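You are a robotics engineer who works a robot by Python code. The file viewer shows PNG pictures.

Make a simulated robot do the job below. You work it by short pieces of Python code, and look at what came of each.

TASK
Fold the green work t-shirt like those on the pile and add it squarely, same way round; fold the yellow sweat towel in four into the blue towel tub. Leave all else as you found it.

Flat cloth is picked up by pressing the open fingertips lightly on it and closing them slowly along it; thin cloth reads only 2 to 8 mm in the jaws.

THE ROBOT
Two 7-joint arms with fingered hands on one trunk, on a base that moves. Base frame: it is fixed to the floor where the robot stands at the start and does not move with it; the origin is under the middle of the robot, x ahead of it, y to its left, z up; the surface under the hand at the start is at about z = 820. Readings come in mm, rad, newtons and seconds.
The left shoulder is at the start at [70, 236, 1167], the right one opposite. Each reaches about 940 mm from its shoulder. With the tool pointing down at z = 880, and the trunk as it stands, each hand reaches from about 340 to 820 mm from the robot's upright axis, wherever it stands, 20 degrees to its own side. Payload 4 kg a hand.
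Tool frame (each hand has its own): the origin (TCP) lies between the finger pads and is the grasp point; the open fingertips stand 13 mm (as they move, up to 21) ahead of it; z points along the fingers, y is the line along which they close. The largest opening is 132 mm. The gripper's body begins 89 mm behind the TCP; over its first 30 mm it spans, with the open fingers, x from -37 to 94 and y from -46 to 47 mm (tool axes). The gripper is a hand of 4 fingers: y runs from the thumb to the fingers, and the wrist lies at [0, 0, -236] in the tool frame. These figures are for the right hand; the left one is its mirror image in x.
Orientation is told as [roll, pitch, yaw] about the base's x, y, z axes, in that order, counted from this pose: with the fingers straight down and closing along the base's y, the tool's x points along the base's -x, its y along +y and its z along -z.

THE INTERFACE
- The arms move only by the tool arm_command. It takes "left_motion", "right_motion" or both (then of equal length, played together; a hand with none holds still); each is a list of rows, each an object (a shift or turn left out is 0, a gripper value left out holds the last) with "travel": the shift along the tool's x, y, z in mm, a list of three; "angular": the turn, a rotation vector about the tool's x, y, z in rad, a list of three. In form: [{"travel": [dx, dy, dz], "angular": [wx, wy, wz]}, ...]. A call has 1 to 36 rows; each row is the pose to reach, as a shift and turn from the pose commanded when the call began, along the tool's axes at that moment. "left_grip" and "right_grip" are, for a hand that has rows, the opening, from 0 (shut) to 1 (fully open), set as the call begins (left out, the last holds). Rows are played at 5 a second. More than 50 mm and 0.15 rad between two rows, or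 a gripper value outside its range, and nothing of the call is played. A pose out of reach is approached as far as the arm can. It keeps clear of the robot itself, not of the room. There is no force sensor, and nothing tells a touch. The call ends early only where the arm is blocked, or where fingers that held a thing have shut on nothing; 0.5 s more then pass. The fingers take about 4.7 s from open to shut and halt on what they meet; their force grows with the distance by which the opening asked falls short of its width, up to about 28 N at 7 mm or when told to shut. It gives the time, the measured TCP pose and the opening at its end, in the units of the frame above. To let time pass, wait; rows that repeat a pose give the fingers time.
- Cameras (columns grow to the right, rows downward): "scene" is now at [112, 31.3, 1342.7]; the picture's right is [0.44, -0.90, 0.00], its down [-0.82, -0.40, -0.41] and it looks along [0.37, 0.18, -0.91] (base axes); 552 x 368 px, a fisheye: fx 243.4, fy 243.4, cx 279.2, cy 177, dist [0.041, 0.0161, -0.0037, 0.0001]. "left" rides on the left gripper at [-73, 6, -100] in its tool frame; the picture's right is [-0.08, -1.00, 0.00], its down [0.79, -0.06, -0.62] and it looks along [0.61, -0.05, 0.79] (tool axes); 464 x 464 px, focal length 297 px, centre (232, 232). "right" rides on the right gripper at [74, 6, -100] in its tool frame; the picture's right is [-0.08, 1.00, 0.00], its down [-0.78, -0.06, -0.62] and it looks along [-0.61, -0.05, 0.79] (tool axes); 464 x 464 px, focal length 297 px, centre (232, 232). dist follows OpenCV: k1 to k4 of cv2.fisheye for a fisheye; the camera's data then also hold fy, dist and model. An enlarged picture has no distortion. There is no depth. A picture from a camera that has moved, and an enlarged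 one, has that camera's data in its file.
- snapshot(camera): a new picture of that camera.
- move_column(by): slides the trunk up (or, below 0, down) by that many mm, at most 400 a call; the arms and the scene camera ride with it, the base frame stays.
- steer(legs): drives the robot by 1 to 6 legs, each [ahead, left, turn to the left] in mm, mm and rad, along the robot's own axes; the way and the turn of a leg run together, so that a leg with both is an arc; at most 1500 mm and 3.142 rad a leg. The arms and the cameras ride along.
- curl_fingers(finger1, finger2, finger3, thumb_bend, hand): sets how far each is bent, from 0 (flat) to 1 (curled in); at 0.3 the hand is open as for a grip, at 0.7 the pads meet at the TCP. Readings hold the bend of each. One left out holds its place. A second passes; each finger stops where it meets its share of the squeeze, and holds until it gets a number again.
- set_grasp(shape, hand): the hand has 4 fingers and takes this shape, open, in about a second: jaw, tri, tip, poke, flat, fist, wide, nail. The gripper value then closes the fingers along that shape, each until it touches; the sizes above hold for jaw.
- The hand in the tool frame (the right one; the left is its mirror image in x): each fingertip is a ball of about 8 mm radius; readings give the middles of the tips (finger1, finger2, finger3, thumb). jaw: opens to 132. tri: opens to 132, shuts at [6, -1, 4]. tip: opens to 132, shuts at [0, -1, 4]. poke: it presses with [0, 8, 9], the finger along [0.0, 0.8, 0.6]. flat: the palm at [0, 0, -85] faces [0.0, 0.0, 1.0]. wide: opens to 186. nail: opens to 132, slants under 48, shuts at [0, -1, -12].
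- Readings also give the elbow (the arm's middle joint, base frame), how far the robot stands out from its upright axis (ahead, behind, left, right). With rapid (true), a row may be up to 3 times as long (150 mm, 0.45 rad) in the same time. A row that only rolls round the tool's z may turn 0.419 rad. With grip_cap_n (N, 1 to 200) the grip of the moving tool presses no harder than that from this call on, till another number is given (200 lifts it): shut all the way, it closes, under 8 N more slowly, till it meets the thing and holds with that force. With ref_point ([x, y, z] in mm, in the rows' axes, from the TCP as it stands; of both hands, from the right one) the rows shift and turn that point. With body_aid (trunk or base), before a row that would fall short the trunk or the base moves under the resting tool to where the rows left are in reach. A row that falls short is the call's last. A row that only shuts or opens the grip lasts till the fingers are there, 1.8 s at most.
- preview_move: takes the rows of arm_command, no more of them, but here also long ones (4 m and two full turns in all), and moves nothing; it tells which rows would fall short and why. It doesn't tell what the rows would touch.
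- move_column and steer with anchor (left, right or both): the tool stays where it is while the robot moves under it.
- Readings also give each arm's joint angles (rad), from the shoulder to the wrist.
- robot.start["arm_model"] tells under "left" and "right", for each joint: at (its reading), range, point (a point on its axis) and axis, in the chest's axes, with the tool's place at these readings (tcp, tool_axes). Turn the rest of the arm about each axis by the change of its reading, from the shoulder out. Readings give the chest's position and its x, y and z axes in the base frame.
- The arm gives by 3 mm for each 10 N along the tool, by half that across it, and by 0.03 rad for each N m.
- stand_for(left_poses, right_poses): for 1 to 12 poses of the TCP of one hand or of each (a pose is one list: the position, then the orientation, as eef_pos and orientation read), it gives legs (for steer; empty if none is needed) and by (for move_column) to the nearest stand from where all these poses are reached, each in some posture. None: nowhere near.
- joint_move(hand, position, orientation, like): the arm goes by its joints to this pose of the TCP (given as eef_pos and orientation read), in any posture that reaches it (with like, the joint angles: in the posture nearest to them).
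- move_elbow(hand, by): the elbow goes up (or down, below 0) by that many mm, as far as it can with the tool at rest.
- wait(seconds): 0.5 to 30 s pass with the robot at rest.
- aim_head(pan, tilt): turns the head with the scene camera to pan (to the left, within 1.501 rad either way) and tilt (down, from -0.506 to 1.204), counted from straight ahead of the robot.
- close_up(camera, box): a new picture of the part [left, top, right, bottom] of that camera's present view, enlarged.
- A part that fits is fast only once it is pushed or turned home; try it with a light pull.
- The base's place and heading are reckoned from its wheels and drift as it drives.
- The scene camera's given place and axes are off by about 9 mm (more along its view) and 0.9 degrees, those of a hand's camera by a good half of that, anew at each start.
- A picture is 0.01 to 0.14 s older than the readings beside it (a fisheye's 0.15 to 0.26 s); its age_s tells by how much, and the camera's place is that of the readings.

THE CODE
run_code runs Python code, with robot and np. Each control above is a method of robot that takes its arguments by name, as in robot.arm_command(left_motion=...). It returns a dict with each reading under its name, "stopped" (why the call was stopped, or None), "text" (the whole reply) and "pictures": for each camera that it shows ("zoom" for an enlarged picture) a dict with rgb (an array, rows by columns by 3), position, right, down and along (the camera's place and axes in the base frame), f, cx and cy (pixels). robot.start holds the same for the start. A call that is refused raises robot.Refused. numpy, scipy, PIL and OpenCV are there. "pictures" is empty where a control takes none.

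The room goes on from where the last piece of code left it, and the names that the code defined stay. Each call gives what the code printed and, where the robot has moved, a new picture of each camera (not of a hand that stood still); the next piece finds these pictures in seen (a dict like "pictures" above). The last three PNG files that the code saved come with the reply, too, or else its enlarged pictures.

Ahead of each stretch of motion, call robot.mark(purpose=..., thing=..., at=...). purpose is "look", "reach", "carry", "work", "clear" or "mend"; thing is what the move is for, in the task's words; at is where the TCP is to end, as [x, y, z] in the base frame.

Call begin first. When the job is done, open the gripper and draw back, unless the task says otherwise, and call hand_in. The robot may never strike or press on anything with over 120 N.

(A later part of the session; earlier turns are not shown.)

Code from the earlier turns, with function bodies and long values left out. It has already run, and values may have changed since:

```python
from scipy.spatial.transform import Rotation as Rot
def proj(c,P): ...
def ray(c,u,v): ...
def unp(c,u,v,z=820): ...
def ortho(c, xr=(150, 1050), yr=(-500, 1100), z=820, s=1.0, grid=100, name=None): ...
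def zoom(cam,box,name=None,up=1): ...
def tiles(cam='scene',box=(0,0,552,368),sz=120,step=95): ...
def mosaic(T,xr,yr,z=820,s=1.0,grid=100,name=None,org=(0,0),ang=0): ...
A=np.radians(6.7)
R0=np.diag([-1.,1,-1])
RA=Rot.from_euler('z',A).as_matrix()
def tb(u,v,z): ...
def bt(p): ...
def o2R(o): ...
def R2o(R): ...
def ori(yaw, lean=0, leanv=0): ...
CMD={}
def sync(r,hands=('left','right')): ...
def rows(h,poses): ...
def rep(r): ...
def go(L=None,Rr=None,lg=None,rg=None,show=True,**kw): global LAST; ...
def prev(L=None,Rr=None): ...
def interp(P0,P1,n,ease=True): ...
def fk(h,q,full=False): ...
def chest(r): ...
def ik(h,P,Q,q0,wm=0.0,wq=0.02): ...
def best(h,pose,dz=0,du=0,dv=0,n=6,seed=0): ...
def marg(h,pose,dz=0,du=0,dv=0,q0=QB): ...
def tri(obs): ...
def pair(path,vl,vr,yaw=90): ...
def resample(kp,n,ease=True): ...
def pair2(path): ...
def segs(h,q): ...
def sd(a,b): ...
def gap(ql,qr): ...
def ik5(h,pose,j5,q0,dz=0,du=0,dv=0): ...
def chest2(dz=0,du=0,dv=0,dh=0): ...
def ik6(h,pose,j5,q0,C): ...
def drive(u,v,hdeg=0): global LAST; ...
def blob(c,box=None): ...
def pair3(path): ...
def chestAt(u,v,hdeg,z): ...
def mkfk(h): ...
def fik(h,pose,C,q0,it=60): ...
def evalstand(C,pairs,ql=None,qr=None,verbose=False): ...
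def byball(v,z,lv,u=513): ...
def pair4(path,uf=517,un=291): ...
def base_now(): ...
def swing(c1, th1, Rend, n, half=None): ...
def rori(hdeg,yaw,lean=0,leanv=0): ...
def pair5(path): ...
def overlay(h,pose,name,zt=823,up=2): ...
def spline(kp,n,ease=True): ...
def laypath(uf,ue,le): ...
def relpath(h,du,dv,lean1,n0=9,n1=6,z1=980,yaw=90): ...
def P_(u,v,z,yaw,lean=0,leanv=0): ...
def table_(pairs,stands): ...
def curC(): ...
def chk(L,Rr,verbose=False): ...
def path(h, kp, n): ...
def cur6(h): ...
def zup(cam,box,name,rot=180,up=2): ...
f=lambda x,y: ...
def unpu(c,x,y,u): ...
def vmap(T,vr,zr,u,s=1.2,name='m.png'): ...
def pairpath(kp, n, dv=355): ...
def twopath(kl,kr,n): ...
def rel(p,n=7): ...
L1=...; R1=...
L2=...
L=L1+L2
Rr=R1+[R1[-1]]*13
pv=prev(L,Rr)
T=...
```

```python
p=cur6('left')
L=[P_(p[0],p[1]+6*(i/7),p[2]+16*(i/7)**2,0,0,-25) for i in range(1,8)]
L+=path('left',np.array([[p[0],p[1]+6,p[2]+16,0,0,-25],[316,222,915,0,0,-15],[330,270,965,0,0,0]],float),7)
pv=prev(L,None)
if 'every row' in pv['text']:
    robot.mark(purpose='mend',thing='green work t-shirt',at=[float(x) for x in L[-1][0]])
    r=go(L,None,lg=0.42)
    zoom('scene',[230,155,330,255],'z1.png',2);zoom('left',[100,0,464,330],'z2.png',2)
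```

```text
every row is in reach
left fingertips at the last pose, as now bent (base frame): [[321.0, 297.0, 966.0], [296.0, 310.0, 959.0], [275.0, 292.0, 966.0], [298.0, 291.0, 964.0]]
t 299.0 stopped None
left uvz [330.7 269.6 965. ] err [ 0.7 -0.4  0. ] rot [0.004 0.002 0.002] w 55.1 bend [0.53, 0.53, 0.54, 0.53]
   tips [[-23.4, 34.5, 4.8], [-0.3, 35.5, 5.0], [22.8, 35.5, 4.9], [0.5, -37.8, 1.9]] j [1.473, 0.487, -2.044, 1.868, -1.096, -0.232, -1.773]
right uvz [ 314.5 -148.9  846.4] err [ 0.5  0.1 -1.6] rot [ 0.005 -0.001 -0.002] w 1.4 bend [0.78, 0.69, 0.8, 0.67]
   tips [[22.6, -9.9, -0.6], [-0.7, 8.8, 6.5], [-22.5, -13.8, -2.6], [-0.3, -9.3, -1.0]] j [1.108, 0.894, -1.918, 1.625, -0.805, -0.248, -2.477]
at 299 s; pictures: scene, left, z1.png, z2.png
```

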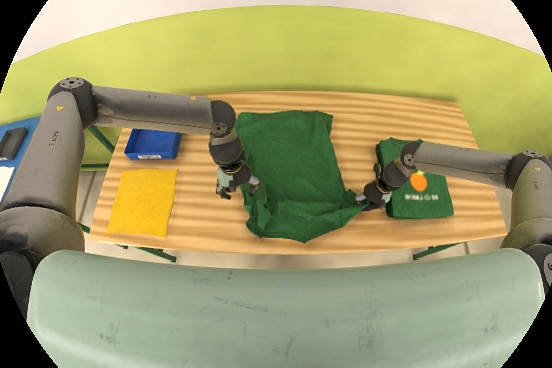

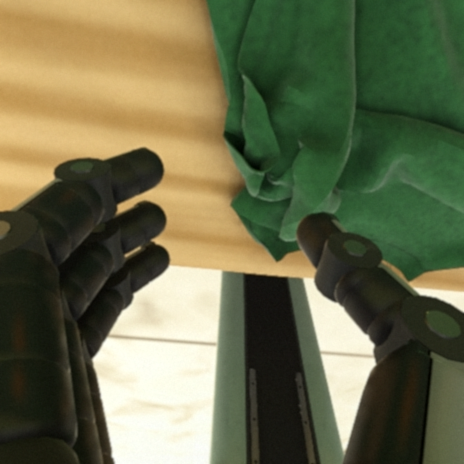

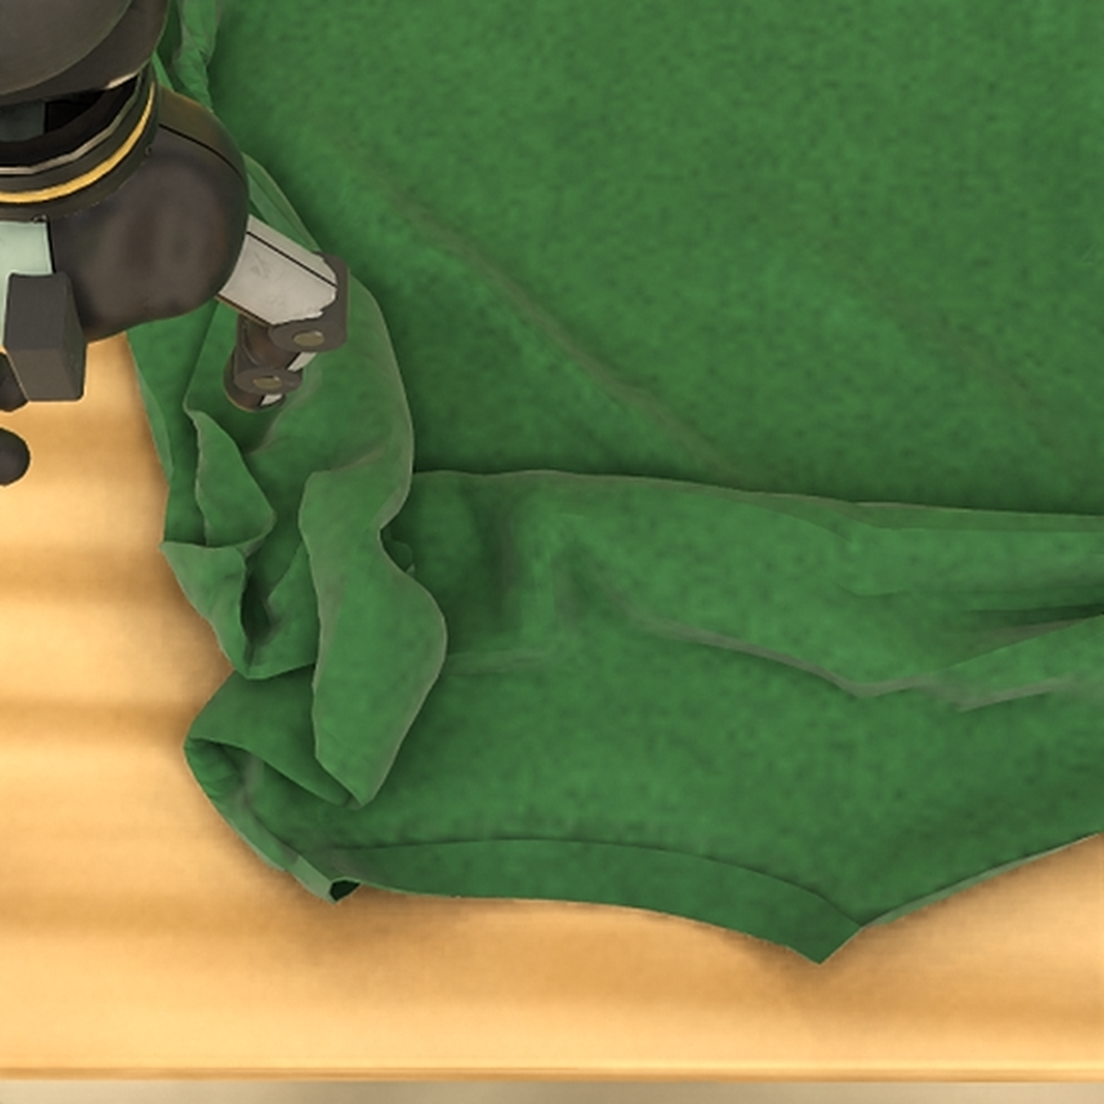

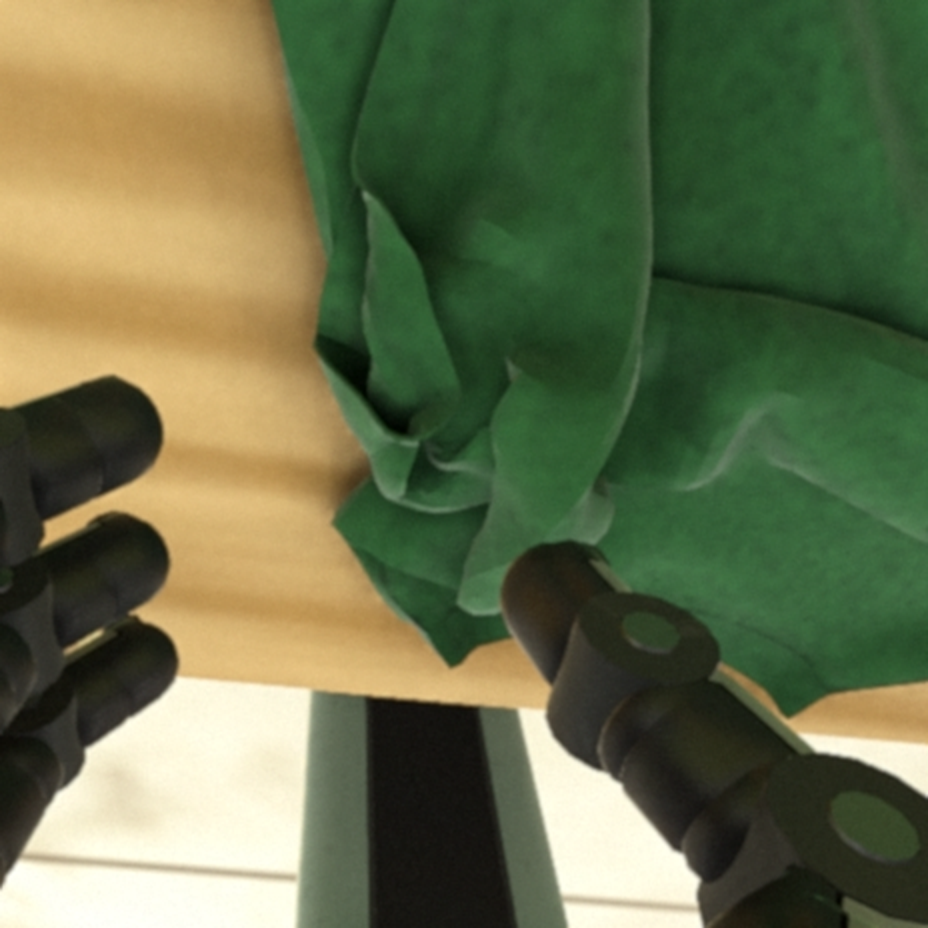

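```python
zs=zoom('scene',[230,155,330,255]);zl=zoom('left',[100,0,464,330])
h=lambda x,y:(x/2,y/2)
for n,a,b in[('cuff far tip',(365,192),(190,408)),('outer tip',(315,345),(163,545)),('inner point',(510,360),(305,478)),('shoulder fold',(333,522),(185,745)),('collar tip L',(455,667),(335,903)),('collar tip R',(790,715),(820,962)),('cuff bulge',(458,390),(274,520))]:
    print(n,tri([(zl,*h(*a)),(zs,*h(*b))]))
zoom('left',[200,40,330,220],'z1.png',2);zoom('scene',[238,180,278,220],'z2.png',2);
```

```text
cuff far tip (array([364.3, 262.2, 837.6]), [[4.3, -1.1], [-3.4, 1.0]])
outer tip (array([318.7, 271.7, 829.5]), [[5.9, -0.8], [-5.7, 1.0]])
inner point (array([329.6, 219.8, 859.5]), [[2.4, -0.7], [-1.9, 0.9]])
shoulder fold (array([251.7, 261.3, 827. ]), [[4.3, -0.6], [-5.1, 0.9]])
collar tip L (array([196.9, 209.5, 843.3]), [[1.9, -0.3], [-2.5, 0.7]])
collar tip R (array([177.2,  61. , 840. ]), [[0.4, -0.0], [-0.5, 0.2]])
cuff bulge (array([317.5, 230.8, 853.6]), [[3.4, -0.9], [-3.0, 1.1]])
at 299 s; pictures: z1.png, z2.png
```

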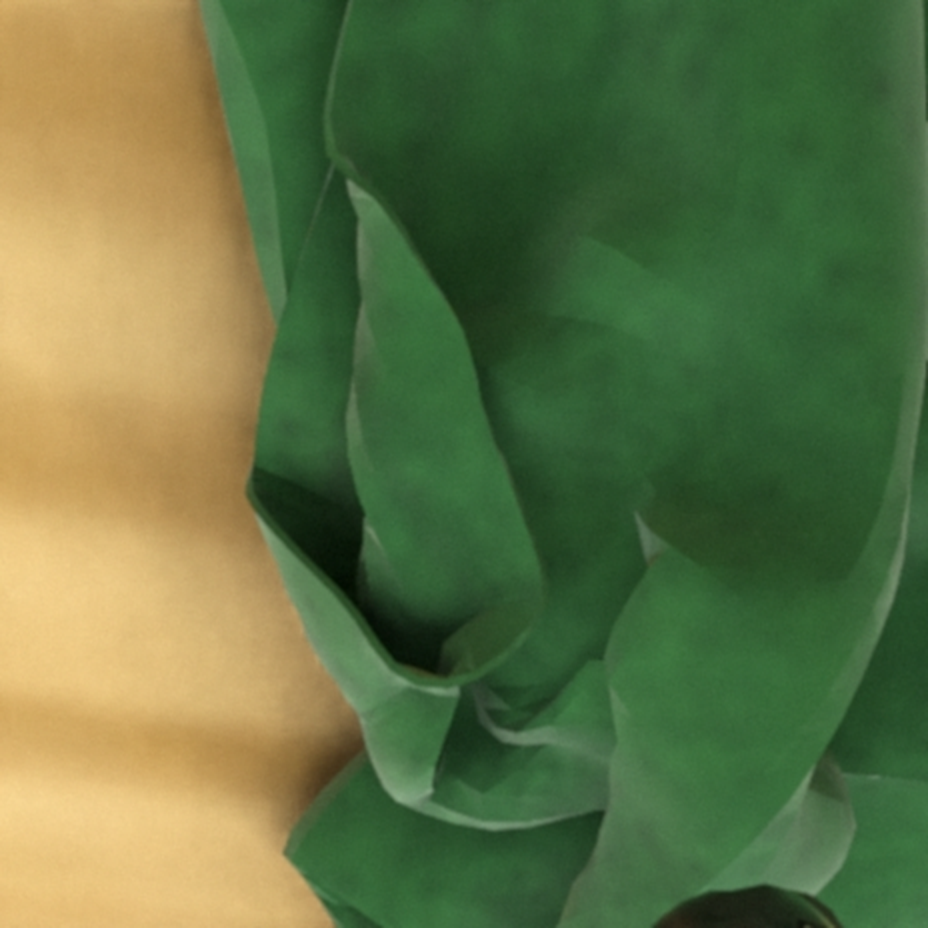

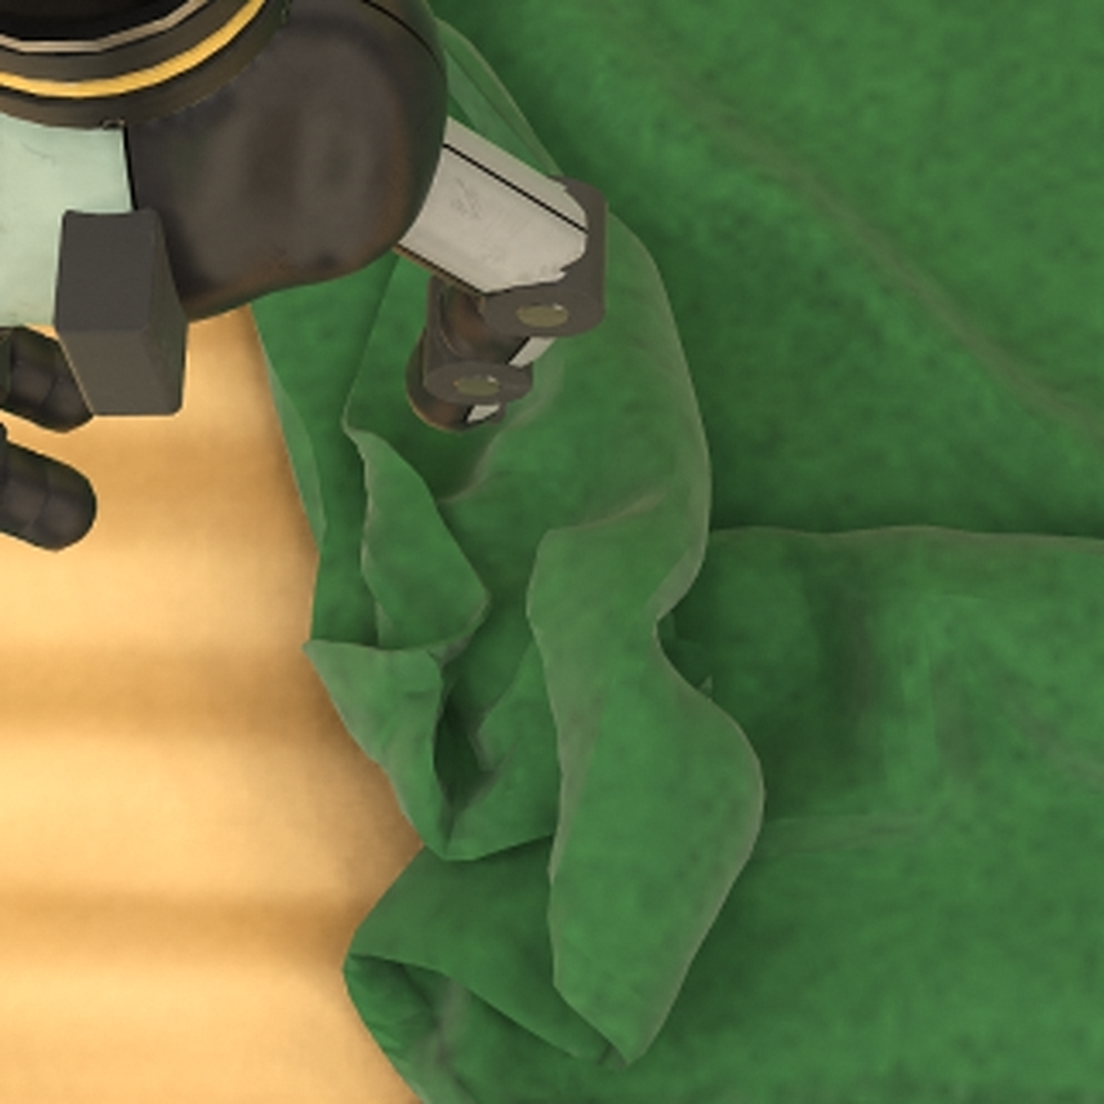

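```python
L=path('left',np.array([cur6('left'),[333,260,895,5,0,0],[334,257,849,5,0,0]],float),6)
r=go(L,None,show=False)
zoom('left',[100,60,400,360],'z1.png',1)
r=go([L[-1]]*11,None,lg=0)
zoom('left',[100,60,400,360],'z2.png',2)
```

```text
t 306.1 stopped None
left uvz [333.9 257.  848.8] err [-0.1  0.  -0.2] rot [ 0.005 -0.001 -0.005] w 0.0 bend [0.79, 0.65, 0.78, 0.74]
   tips [[-23.6, -13.3, -2.0], [0.2, 13.8, 9.4], [23.3, -11.6, -0.8], [-0.3, 0.7, -0.6]] j [1.244, 0.365, -2.105, 1.548, -0.913, -0.295, -1.869]
right uvz [ 314.3 -149.2  846.6] err [ 0.3 -0.2 -1.4] rot [ 0.005 -0.001 -0.002] w 1.4 bend [0.78, 0.69, 0.8, 0.67]
   tips [[22.6, -9.9, -0.6], [-0.7, 8.8, 6.5], [-22.5, -13.8, -2.6], [-0.3, -9.3, -1.0]] j [1.108, 0.895, -1.918, 1.627, -0.805, -0.248, -2.477]
at 306 s; pictures: scene, left, z1.png, z2.png
```

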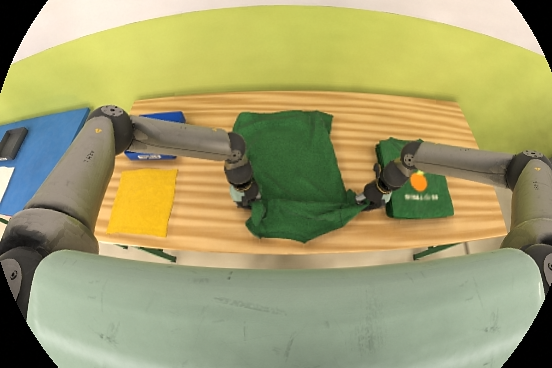

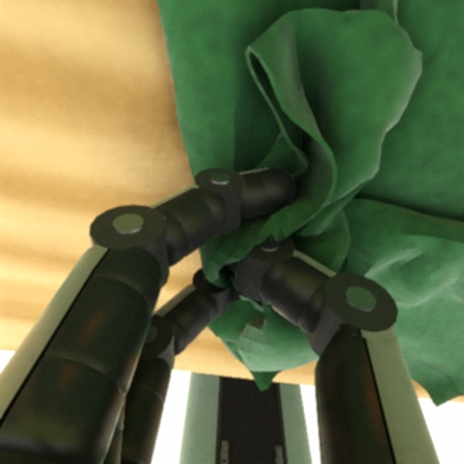

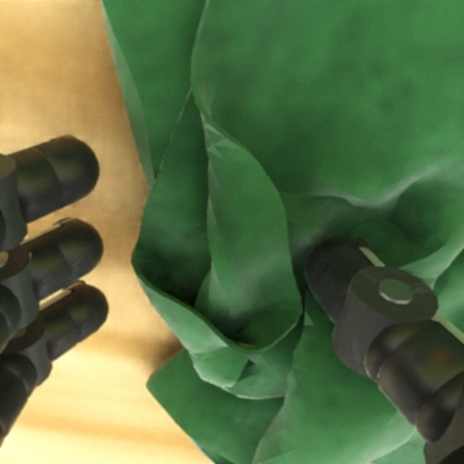

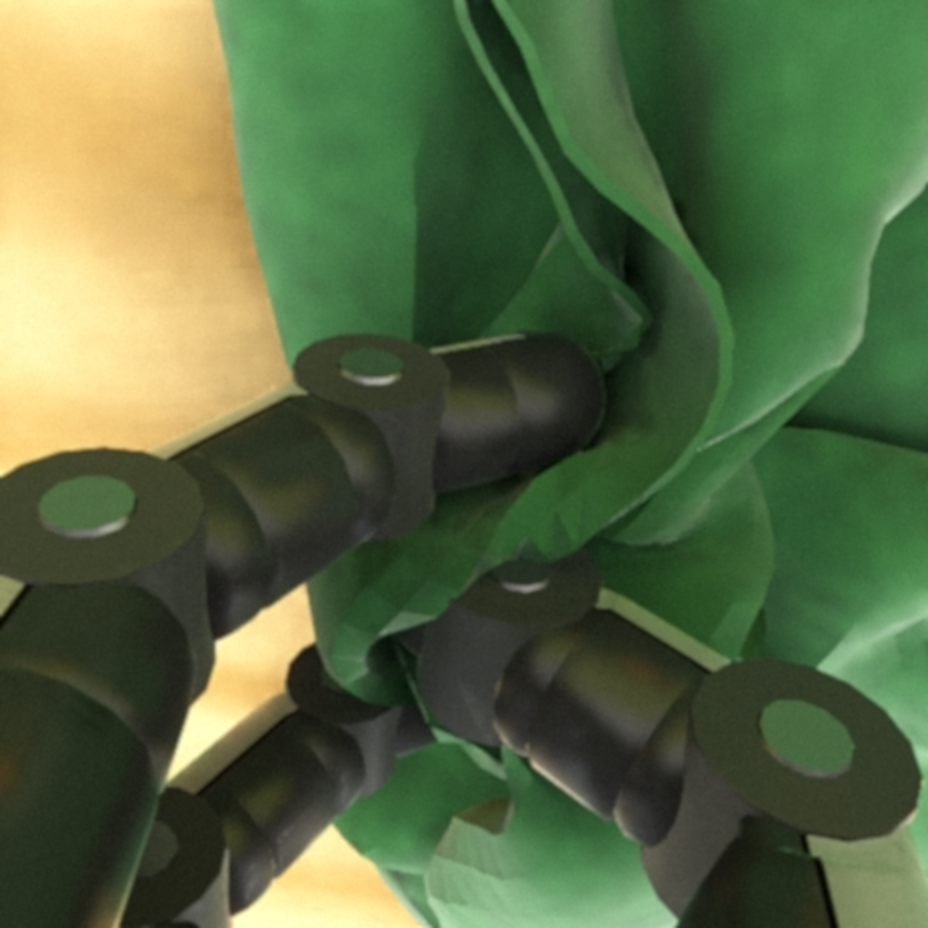

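```python
L=path('left',np.array([cur6('left'),[336,275,915,4,0,0],[345,360,945,0,0,5],[358,435,905,0,0,12],[362,462,862,0,0,15]],float),13)
pv=prev(L,None)
if 'every row' in pv['text']:
    r=go(L,None)
    T=tiles(box=(150,90,400,280))
    mosaic(T,(100,900),(-300,600),z=824,s=1.2,grid=50,ang=A,name='m.png')
```

```text
every row is in reach
left fingertips at the last pose, as now bent (base frame): [[330.0, 492.0, 867.0], [305.0, 512.0, 849.0], [284.0, 487.0, 866.0], [306.0, 502.0, 862.0]]
t 311.3 stopped None
left uvz [362.  461.7 861. ] err [ 0.  -0.3 -1. ] rot [-0.     0.002 -0.002] w 0.0 bend [0.79, 0.63, 0.79, 0.89]
   tips [[-22.9, -14.5, -2.1], [-0.3, 16.6, 10.2], [23.2, -14.5, -2.1], [0.1, 3.1, -1.2]] j [1.307, 0.913, -2.194, 1.508, -0.579, 0.099, -2.525]
right uvz [ 314.6 -148.1  847.2] err [ 0.6  0.9 -0.8] rot [ 0.005 -0.001 -0.002] w 1.4 bend [0.78, 0.69, 0.8, 0.67]
   tips [[22.6, -9.9, -0.6], [-0.7, 8.8, 6.5], [-22.5, -13.8, -2.6], [-0.3, -9.3, -1.0]] j [1.11, 0.895, -1.918, 1.628, -0.806, -0.25, -2.475]
at 312 s; pictures: scene, left, m.png
```

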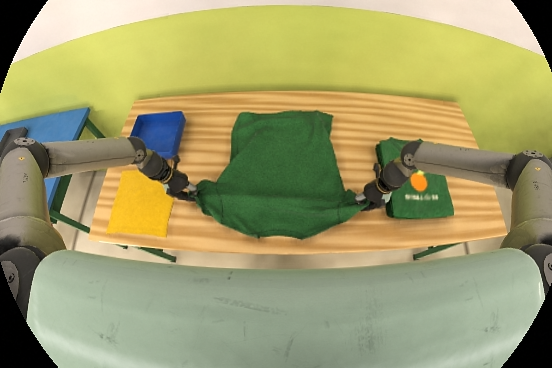

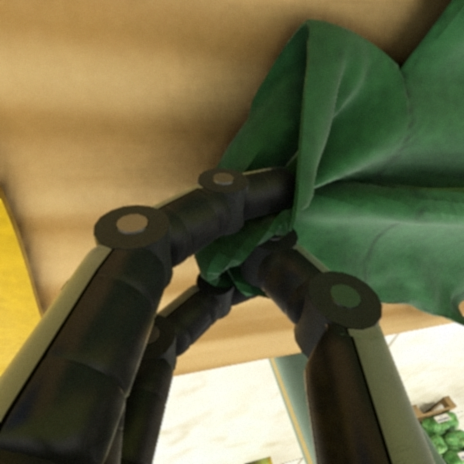

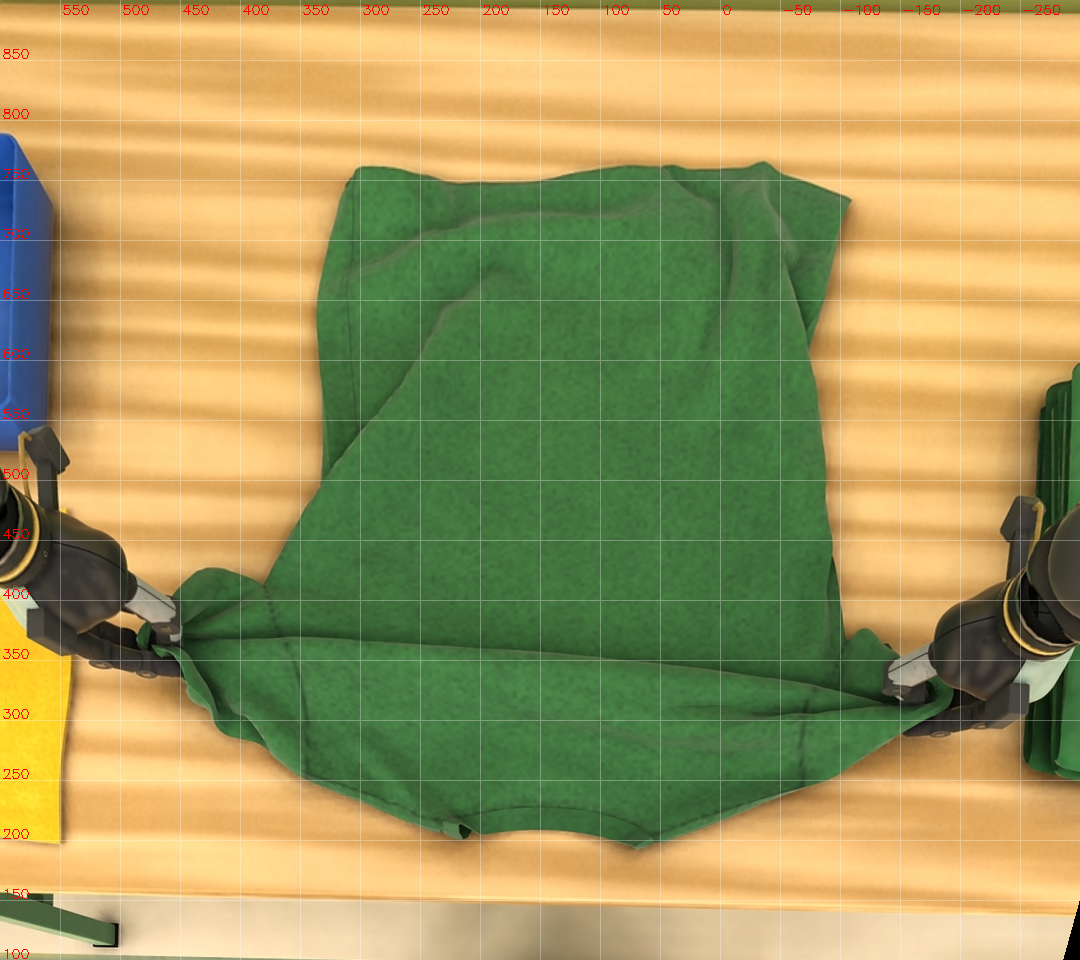

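```python
L,Rr=twopath([cur6('left'),[345,461,853,0,0,15],[326,456,845,3,0,15]],[cur6('right'),[290,-149,846,178,0,-7],[264,-146,843,180,0,-10]],7)
pv=prev(L,Rr)
if 'every row' in pv['text']:
    r=go(L,Rr)
    T=tiles(box=(150,90,400,280))
    mosaic(T,(100,900),(-300,600),z=824,s=1.2,grid=50,ang=A,name='m.png')
```

```text
every row is in reach
left fingertips at the last pose, as now bent (base frame): [[296.0, 482.0, 850.0], [269.0, 504.0, 831.0], [251.0, 474.0, 851.0], [270.0, 494.0, 844.0]]
right fingertips at the last pose, as now bent (base frame): [[301.0, -102.0, 844.0], [280.0, -122.0, 834.0], [255.0, -103.0, 846.0], [278.0, -105.0, 845.0]]
t 314.1 stopped None
left uvz [326.1 456.5 844.4] err [ 0.1  0.5 -0.6] rot [ 0.002 -0.001 -0.004] w 0.0 bend [0.79, 0.63, 0.79, 0.89]
   tips [[-22.9, -14.5, -2.1], [-0.3, 17.0, 10.6], [23.2, -14.5, -2.1], [0.5, 3.7, -0.5]] j [1.25, 0.949, -2.192, 1.578, -0.532, 0.021, -2.484]
right uvz [ 264.2 -145.9  841.9] err [ 0.2  0.1 -1.1] rot [ 0.005  0.002 -0.003] w 1.4 bend [0.78, 0.69, 0.8, 0.67]
   tips [[22.6, -9.9, -0.6], [-0.7, 8.8, 6.5], [-22.5, -13.8, -2.6], [-0.3, -9.3, -1.0]] j [1.047, 1.009, -1.936, 1.737, -0.684, -0.241, -2.571]
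at 314 s; pictures: scene, right, left, m.png
```

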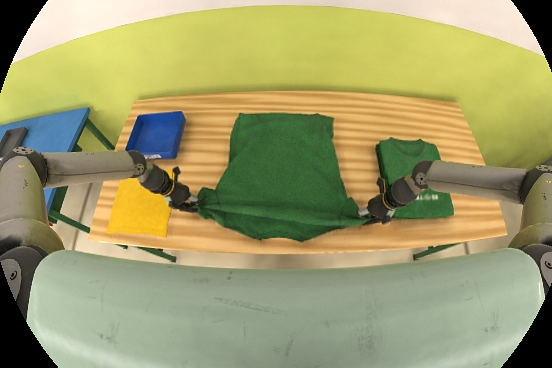

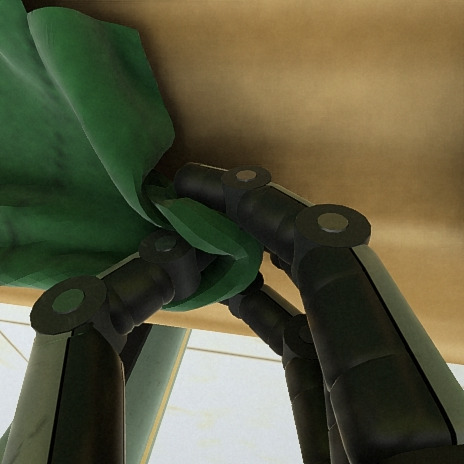

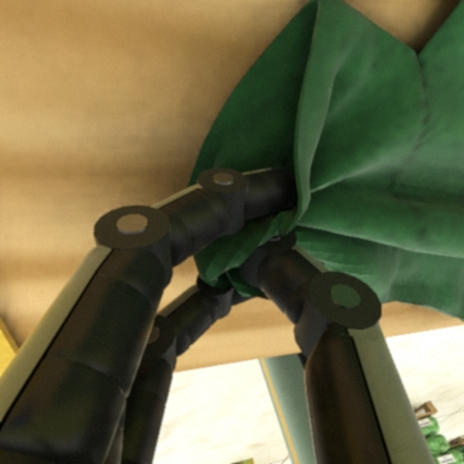

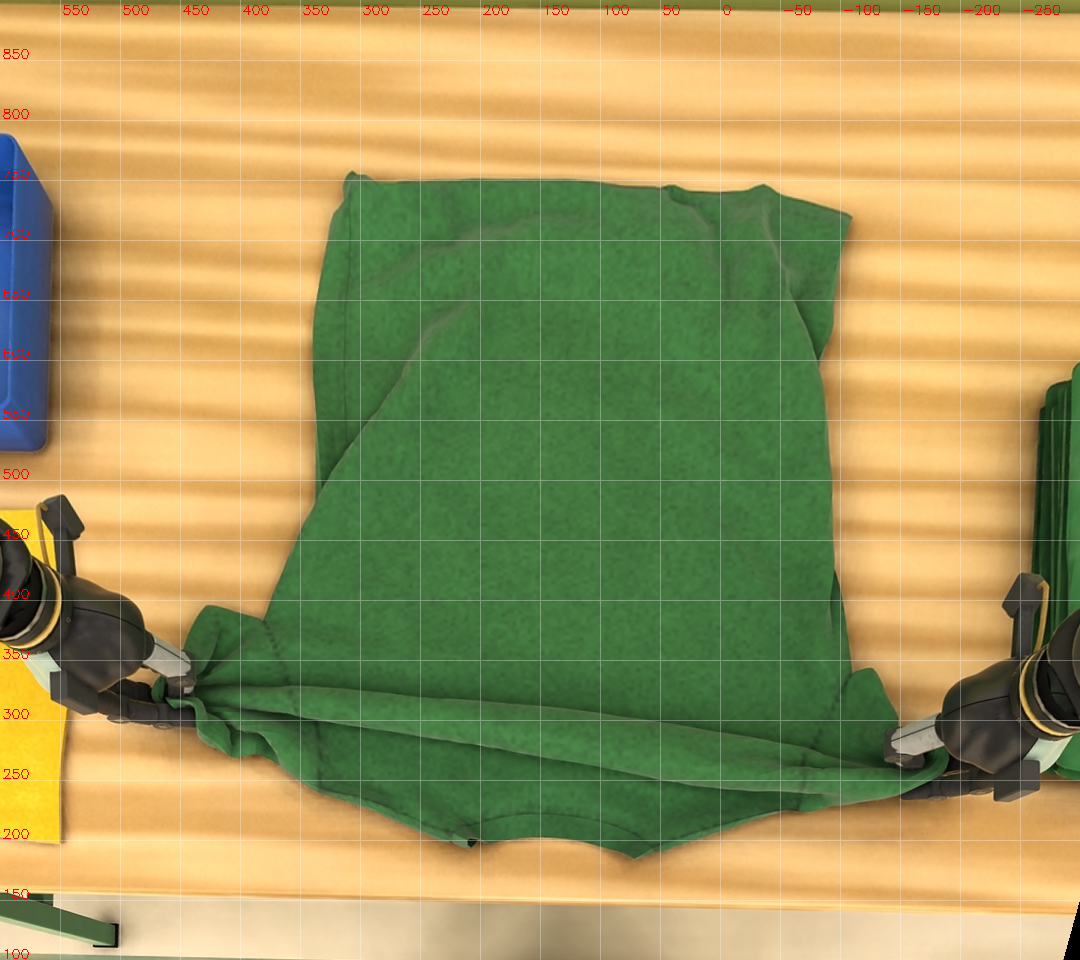

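```python
pl,pr=cur6('left'),cur6('right')
n=8
L=[P_(pl[0],pl[1]-6*i/n,pl[2]+4+14*(i/n)**2,3,0,15) for i in range(1,n+1)]
Rr=[P_(pr[0],pr[1]+6*i/n,pr[2]+4+14*(i/n)**2,180,0,-10) for i in range(1,n+1)]
L2,R2=twopath([[pl[0],pl[1]-6,pl[2]+18,3,0,15],[pl[0]-5,pl[1]-10,920,10,0,8],[250,330,950,100,0,0]],[[pr[0],pr[1]+6,pr[2]+18,180,0,-10],[pr[0],pr[1]+12,920,170,0,-5],[235,-30,950,80,0,0]],16)
L+=L2;Rr+=R2
print(chk(L,Rr));pv=prev(L,Rr)
if 'every row' in pv['text']:
    robot.mark(purpose='mend',thing='green work t-shirt',at=[float(x) for x in L[-1][0]])
    r=go(L,Rr,lg=0.36,rg=0.36)
    T=tiles(box=(150,90,400,280))
    mosaic(T,(100,900),(-300,600),z=824,s=1.2,grid=50,ang=A,name='m.png')
```

```text
(np.float64(9.730392752738029e-13), np.float64(0.3931900819973708), 360)
every row is in reach
left fingertips at the last pose, as now bent (base frame): [[217.0, 383.0, 952.0], [195.0, 352.0, 940.0], [230.0, 339.0, 952.0], [206.0, 356.0, 950.0]]
right fingertips at the last pose, as now bent (base frame): [[246.0, -26.0, 949.0], [228.0, -2.0, 942.0], [252.0, 20.0, 951.0], [246.0, -3.0, 950.0]]
Traceback (most recent call last):
  File "code133", line 11, in <module>
    r=go(L,Rr,lg=0.36,rg=0.36)
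  File "code6", line 30, in go
    r=robot.arm_command(**a,**kw);LAST=r
Refused: row 15 steps farther than a row can; nothing moved
at 314 s; pictures: scene
```

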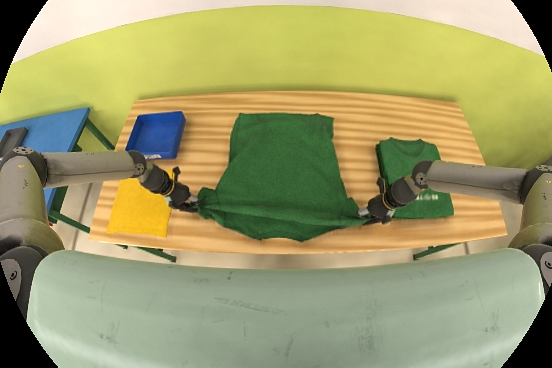

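```python
L=L[:8];Rr=Rr[:8]
L2,R2=twopath([[pl[0],pl[1]-6,pl[2]+18,3,0,15],[pl[0]-5,pl[1]-12,905,10,0,8],[300,420,945,25,0,0]],[[pr[0],pr[1]+6,pr[2]+18,180,0,-10],[pr[0],pr[1]+12,905,172,0,-5],[260,-110,945,155,0,0]],7)
L+=L2;Rr+=R2
r=go(L,Rr,lg=0.36,rg=0.36)
def tmap(ur=(100,900),vr=(-300,600),box=(150,90,400,280),z=824,s=1.2,name='m.png'):
    T=tiles(box=box);mosaic(T,ur,vr,z=z,s=s,grid=50,ang=A,name=name);return T
T=tmap()
```

```text
t 317.5 stopped None
left uvz [299.6 420.3 944.7] err [-0.4  0.3 -0.3] rot [ 0.003 -0.001 -0.005] w 47.6 bend [0.56, 0.55, 0.56, 0.55]
   tips [[-23.5, 31.7, 6.0], [0.5, 31.9, 4.1], [23.0, 30.7, 4.9], [0.2, -33.5, 3.0]] j [1.431, 0.927, -2.094, 1.979, -1.005, -0.321, -1.707]
right uvz [ 260.8 -110.4  944.1] err [ 0.8 -0.4 -0.9] rot [ 0.004 -0.004 -0.002] w 47.3 bend [0.56, 0.56, 0.56, 0.55]
   tips [[23.9, 32.0, 5.3], [-0.5, 31.9, 5.7], [-23.0, 32.9, 5.8], [-0.1, -32.9, 2.4]] j [1.197, 0.958, -1.82, 2.051, -1.15, -0.443, -1.702]
at 318 s; pictures: scene, right, left, m.png
```

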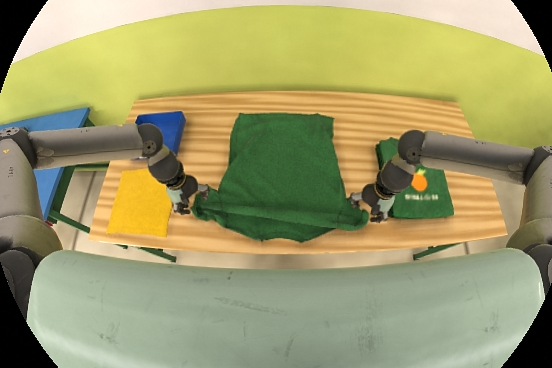

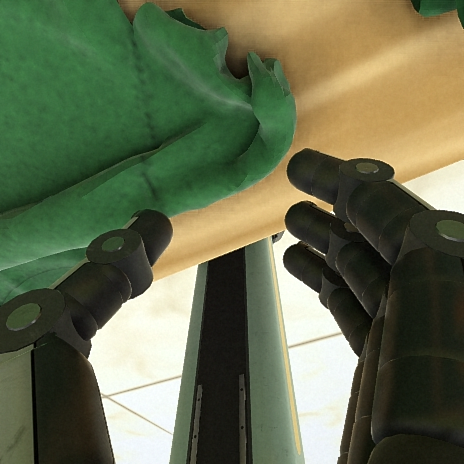

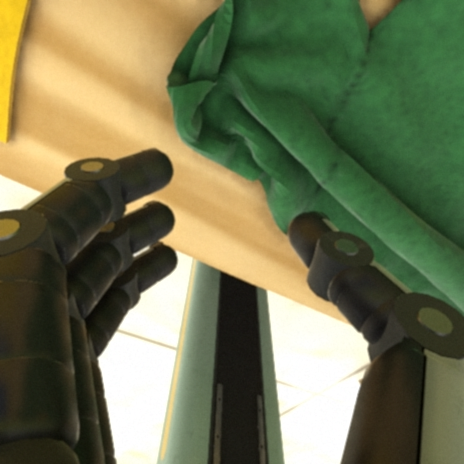

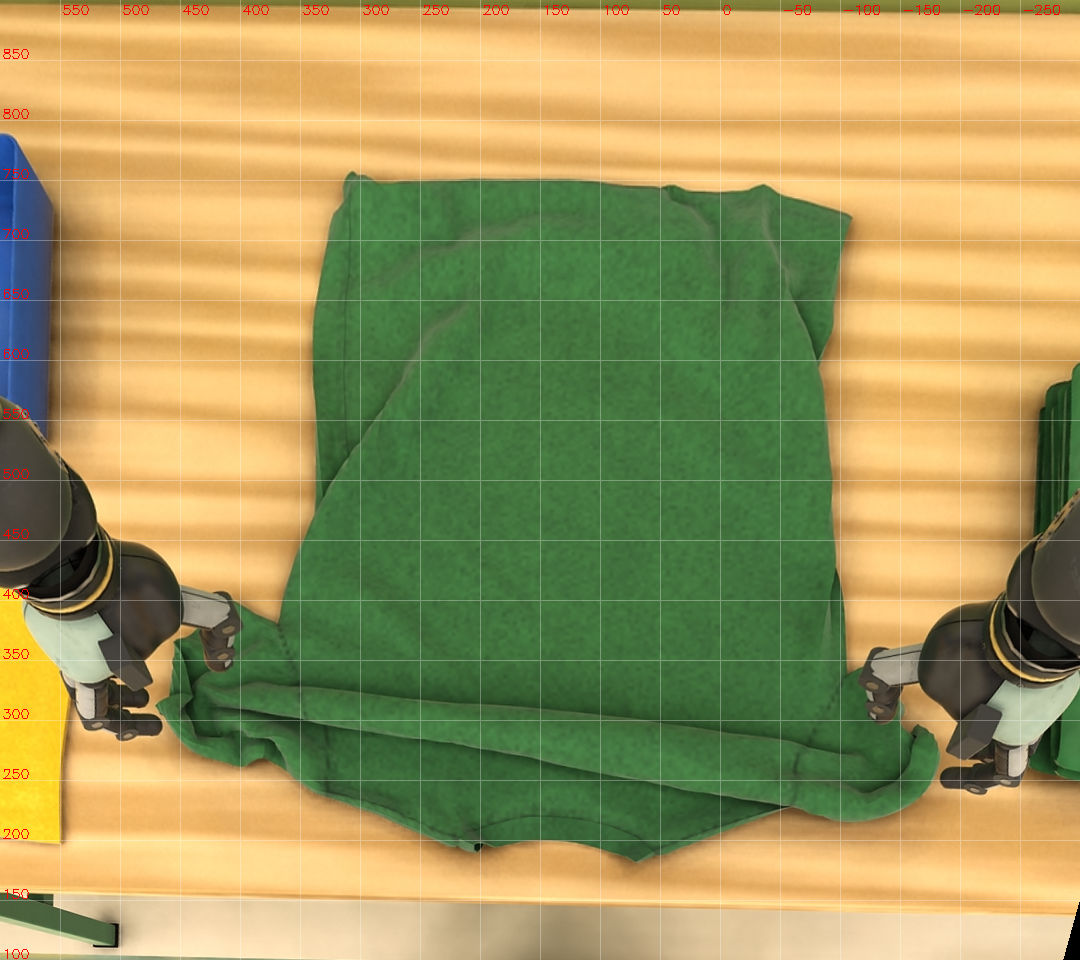

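```python
robot.mark(purpose='mend',thing='green work t-shirt',at=[float(x) for x in tb(725,325,920)])
r=drive(0,135,0);sync(r)
L,Rr=twopath([cur6('left'),[560,380,1060,12,0,0],[722,325,1120,0,0,0]],[cur6('right'),[540,-110,1060,168,0,0],[700,-85,1120,180,0,0]],14)
print(chk(L,Rr));pv=prev(L,Rr)
if 'every row' in pv['text']:
    r=go(L,Rr,show=False)
    r=robot.move_column(by=-200);LAST=r;sync(r);rep(r)
```

```text
base [ -1.8 138.1   0. ] -0.05 None
t 319.4 stopped None
left uvz [397.2 412.1 944.6] err [ 2.1 -2.6 -0.4] rot [ 0.002  0.001 -0.006] w 47.6 bend [0.56, 0.55, 0.56, 0.55]
   tips [[-23.5, 31.7, 6.0], [0.5, 31.9, 4.1], [23.0, 30.7, 4.9], [0.2, -33.5, 3.0]] j [1.431, 0.927, -2.094, 1.979, -1.005, -0.319, -1.709]
right uvz [ 367.3 -119.5  944.1] err [ 2.6 -3.5 -0.9] rot [ 0.005 -0.002 -0.   ] w 47.3 bend [0.56, 0.56, 0.56, 0.55]
   tips [[23.9, 32.0, 5.3], [-0.5, 31.9, 5.7], [-23.0, 32.9, 5.8], [-0.1, -32.9, 2.4]] j [1.197, 0.96, -1.82, 2.054, -1.15, -0.443, -1.702]
(np.float64(6.896748007601372e-10), np.float64(0.11520183188025968), 330)
every row is in reach
left fingertips at the last pose, as now bent (base frame): [[698.0, 441.0, 1115.0], [675.0, 438.0, 1116.0], [652.0, 434.0, 1116.0], [683.0, 373.0, 1118.0]]
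right fingertips at the last pose, as now bent (base frame): [[731.0, -32.0, 1116.0], [708.0, -34.0, 1116.0], [685.0, -37.0, 1115.0], [700.0, 30.0, 1118.0]]
t 326.3 stopped None
left uvz [721.7 324.5 921.2] err [0. 0. 0.] rot [-0. -0.  0.] w 47.6 bend [0.56, 0.55, 0.56, 0.55]
   tips [[-23.5, 31.7, 6.0], [0.5, 31.9, 4.1], [23.0, 30.7, 4.9], [0.2, -33.5, 3.0]] j [1.662, -0.003, -2.395, 0.469, -1.215, 0.763, -2.562]
right uvz [698.5 -84.9 921.1] err [0. 0. 0.] rot [-0.  0.  0.] w 47.3 bend [0.56, 0.56, 0.56, 0.55]
   tips [[23.9, 32.0, 5.3], [-0.5, 31.9, 5.7], [-23.0, 32.9, 5.8], [-0.1, -32.9, 2.4]] j [1.707, 0.206, -2.15, 0.754, -1.269, 0.49, -2.562]
at 326 s; pictures: scene, right, left
```

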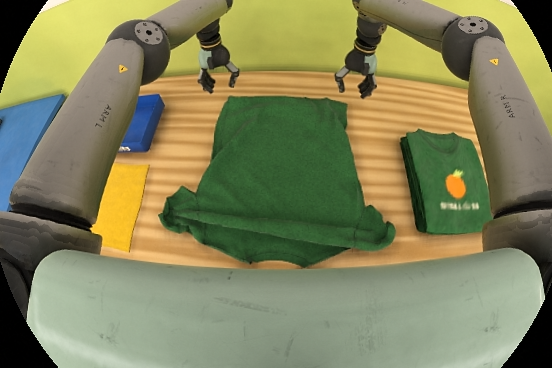

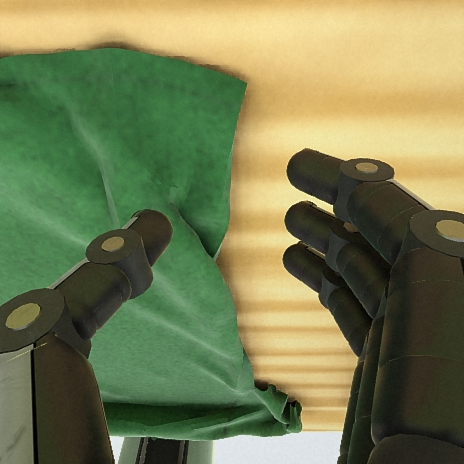

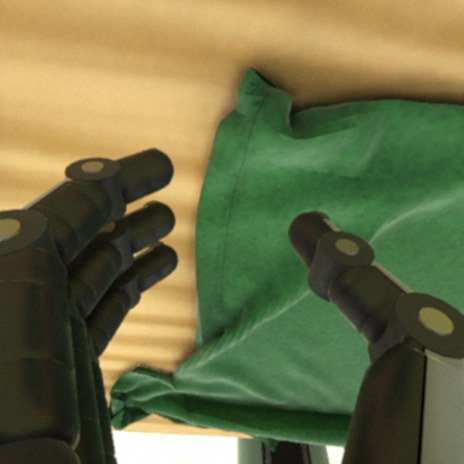

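```python
cl,cr=seen['left'],seen['right']
for px,z in[((252,68),835),((220,125),828),((202,190),828),((293,112),826),((400,100),824),((245,150),826)]: print('L',px,bt(unp(cl,*px,z)).round(1))
for px,z in[((247,82),824),((232,150),824),((228,220),824),((110,47),826),((172,200),830)]: print('R',px,bt(unp(cr,*px,z)).round(1))
overlay('left',P_(712,322,835,0),'o1.png');overlay('right',P_(692,-82,835,180),'o2.png')
```

```text
L (252, 68) [766.  316.9 835. ]
L (220, 125) [731. 333. 828.]
L (202, 190) [682.1 343.9 828. ]
L (293, 112) [742.  287.5 826. ]
L (400, 100) [753.8 222.  824. ]
L (245, 150) [714.7 315.1 826. ]
R (247, 82) [731.6 -96.  824. ]
R (232, 150) [689.4 -83.8 824. ]
R (228, 220) [629.8 -76.  824. ]
R (110, 47) [755.6 -20.  826. ]
R (172, 200) [655.8 -35.8 830. ]
at 326 s; pictures: o1.png, o2.png
```

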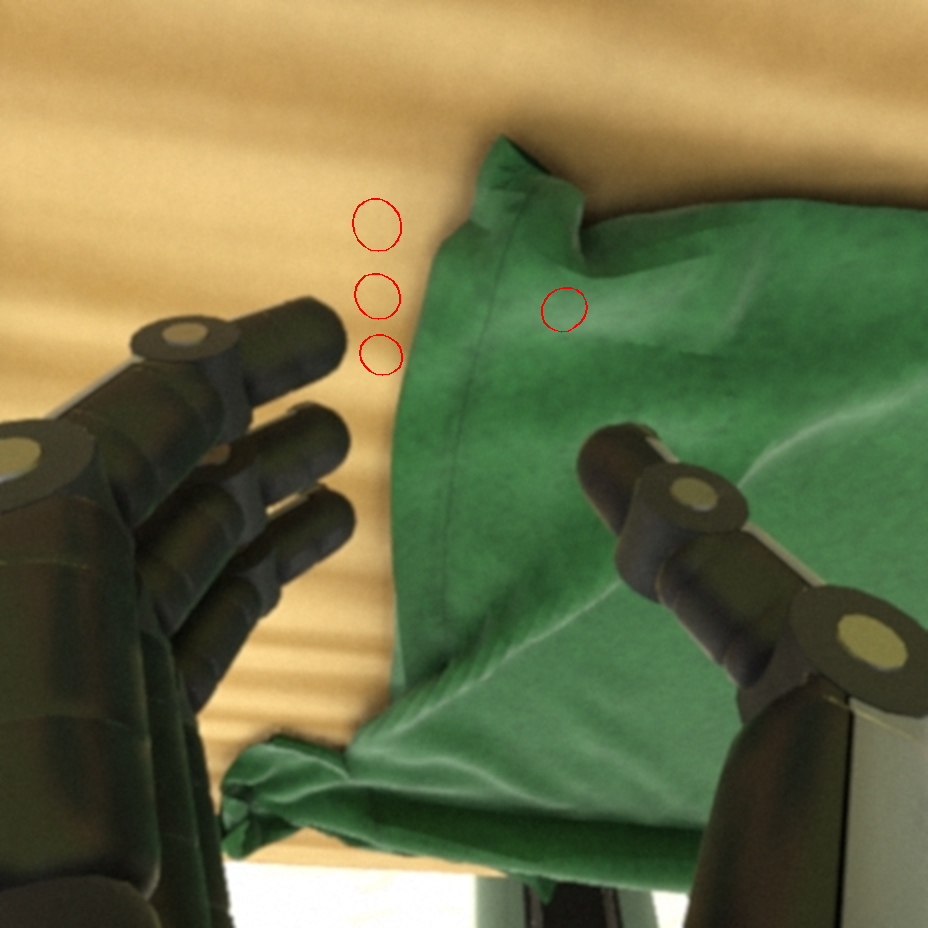

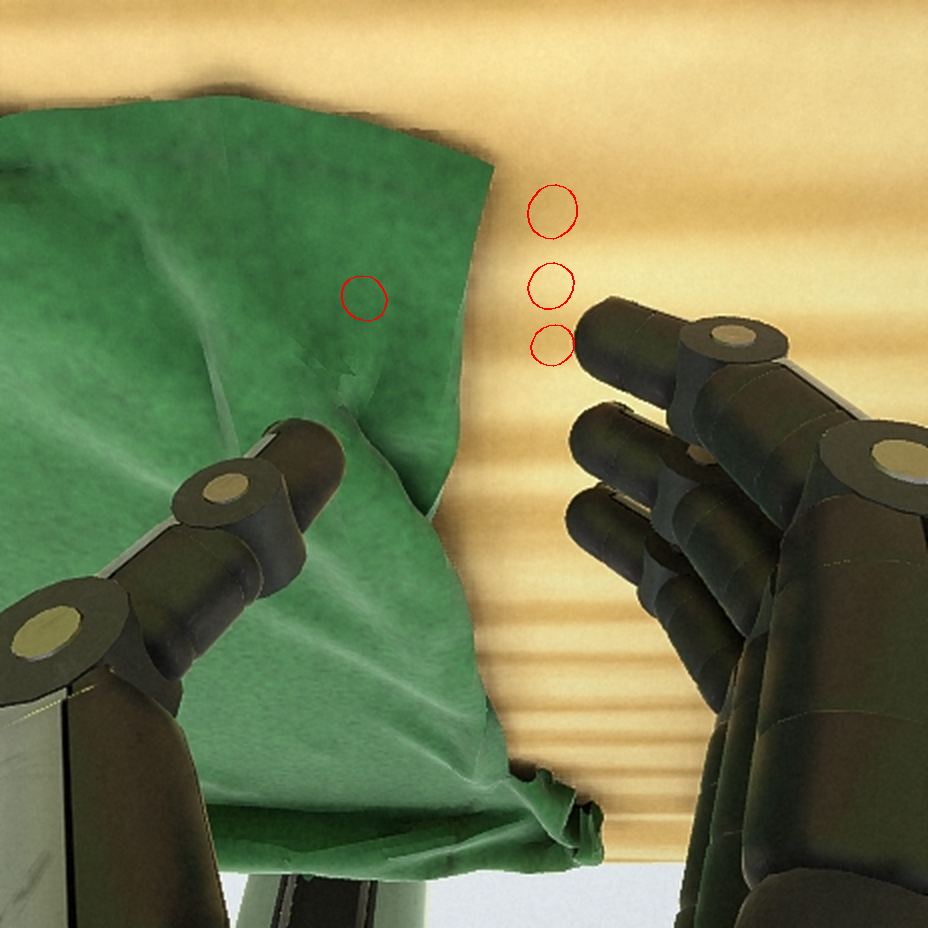

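```python
L,Rr=twopath([cur6('left'),[722,329,834,0,-1,0]],[cur6('right'),[702,-83,833.5,180,-1,0]],6)
pv=prev(L,Rr)
if 'every row' in pv['text']: r=go(L,Rr)
```

```text
right hand would fall short: row 2, 3, 4 (row 2: joint 3, 7 at its end (1 is at the shoulder); short by 15.0 mm and 1.03 rad; another posture of the arm reaches the last pose; with body_aid the robot looks for a place from which the rows are in reach)
left fingertips at the last pose, as now bent (base frame): [[698.0, 445.0, 828.0], [675.0, 442.0, 829.0], [653.0, 439.0, 828.0], [683.0, 378.0, 831.0]]
right fingertips at the last pose, as now bent (base frame): [[734.0, -30.0, 829.0], [712.0, -33.0, 828.0], [689.0, -35.0, 827.0], [704.0, 32.0, 830.0]]
at 326 s; pictures: scene
```

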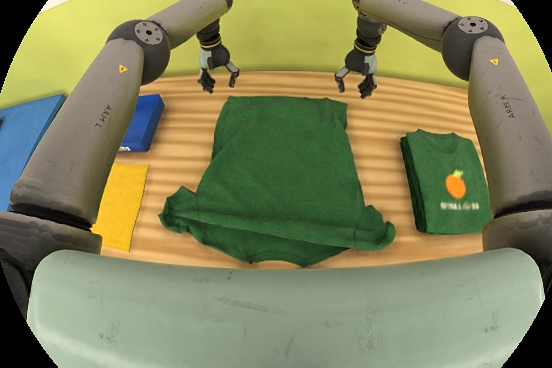

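```python
def cur6(h):
    p=bt(CMD[h][0]);M=RA.T@CMD[h][1]@R0.T
    a=Rot.from_matrix(M).as_euler('YXZ',degrees=True)
    y=(a[2]+90)%360-90
    return np.r_[p,y,a[0],-a[1]]
print(cur6('left').round(1),cur6('right').round(1))
L,Rr=twopath([cur6('left'),[722,329,834,0,-1,0]],[cur6('right'),[702,-83,833.5,180,-1,0]],6)
pv=prev(L,Rr)
if 'every row' in pv['text']: r=go(L,Rr)
```

```text
[ 7.217e+02  3.245e+02  9.212e+02  0.000e+00  1.000e-01 -1.000e-01] [ 6.985e+02 -8.490e+01  9.211e+02  1.802e+02  1.000e-01 -2.000e-01]
every row is in reach
left fingertips at the last pose, as now bent (base frame): [[698.0, 445.0, 828.0], [675.0, 442.0, 829.0], [653.0, 439.0, 828.0], [683.0, 378.0, 831.0]]
right fingertips at the last pose, as now bent (base frame): [[734.0, -30.0, 829.0], [712.0, -33.0, 828.0], [689.0, -35.0, 827.0], [704.0, 32.0, 830.0]]
t 328.6 stopped None
left uvz [722.5 328.1 833.3] err [ 0.5 -0.9 -0.7] rot [0.002 0.    0.   ] w 47.6 bend [0.56, 0.55, 0.56, 0.55]
   tips [[-23.5, 31.7, 6.0], [0.5, 31.9, 4.1], [23.0, 30.7, 4.9], [0.2, -33.5, 3.0]] j [1.511, -0.014, -2.47, 0.421, -1.009, 0.745, -2.44]
right uvz [702.4 -83.9 832.6] err [ 0.4 -0.9 -0.9] rot [-0.003 -0.002 -0.001] w 47.4 bend [0.56, 0.56, 0.56, 0.55]
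   tips [[23.9, 32.0, 5.3], [-0.5, 31.9, 5.7], [-23.0, 32.9, 5.8], [0.8, -34.9, 3.2]] j [1.548, 0.157, -2.189, 0.642, -1.126, 0.452, -2.538]
at 329 s; pictures: scene, right, left
```

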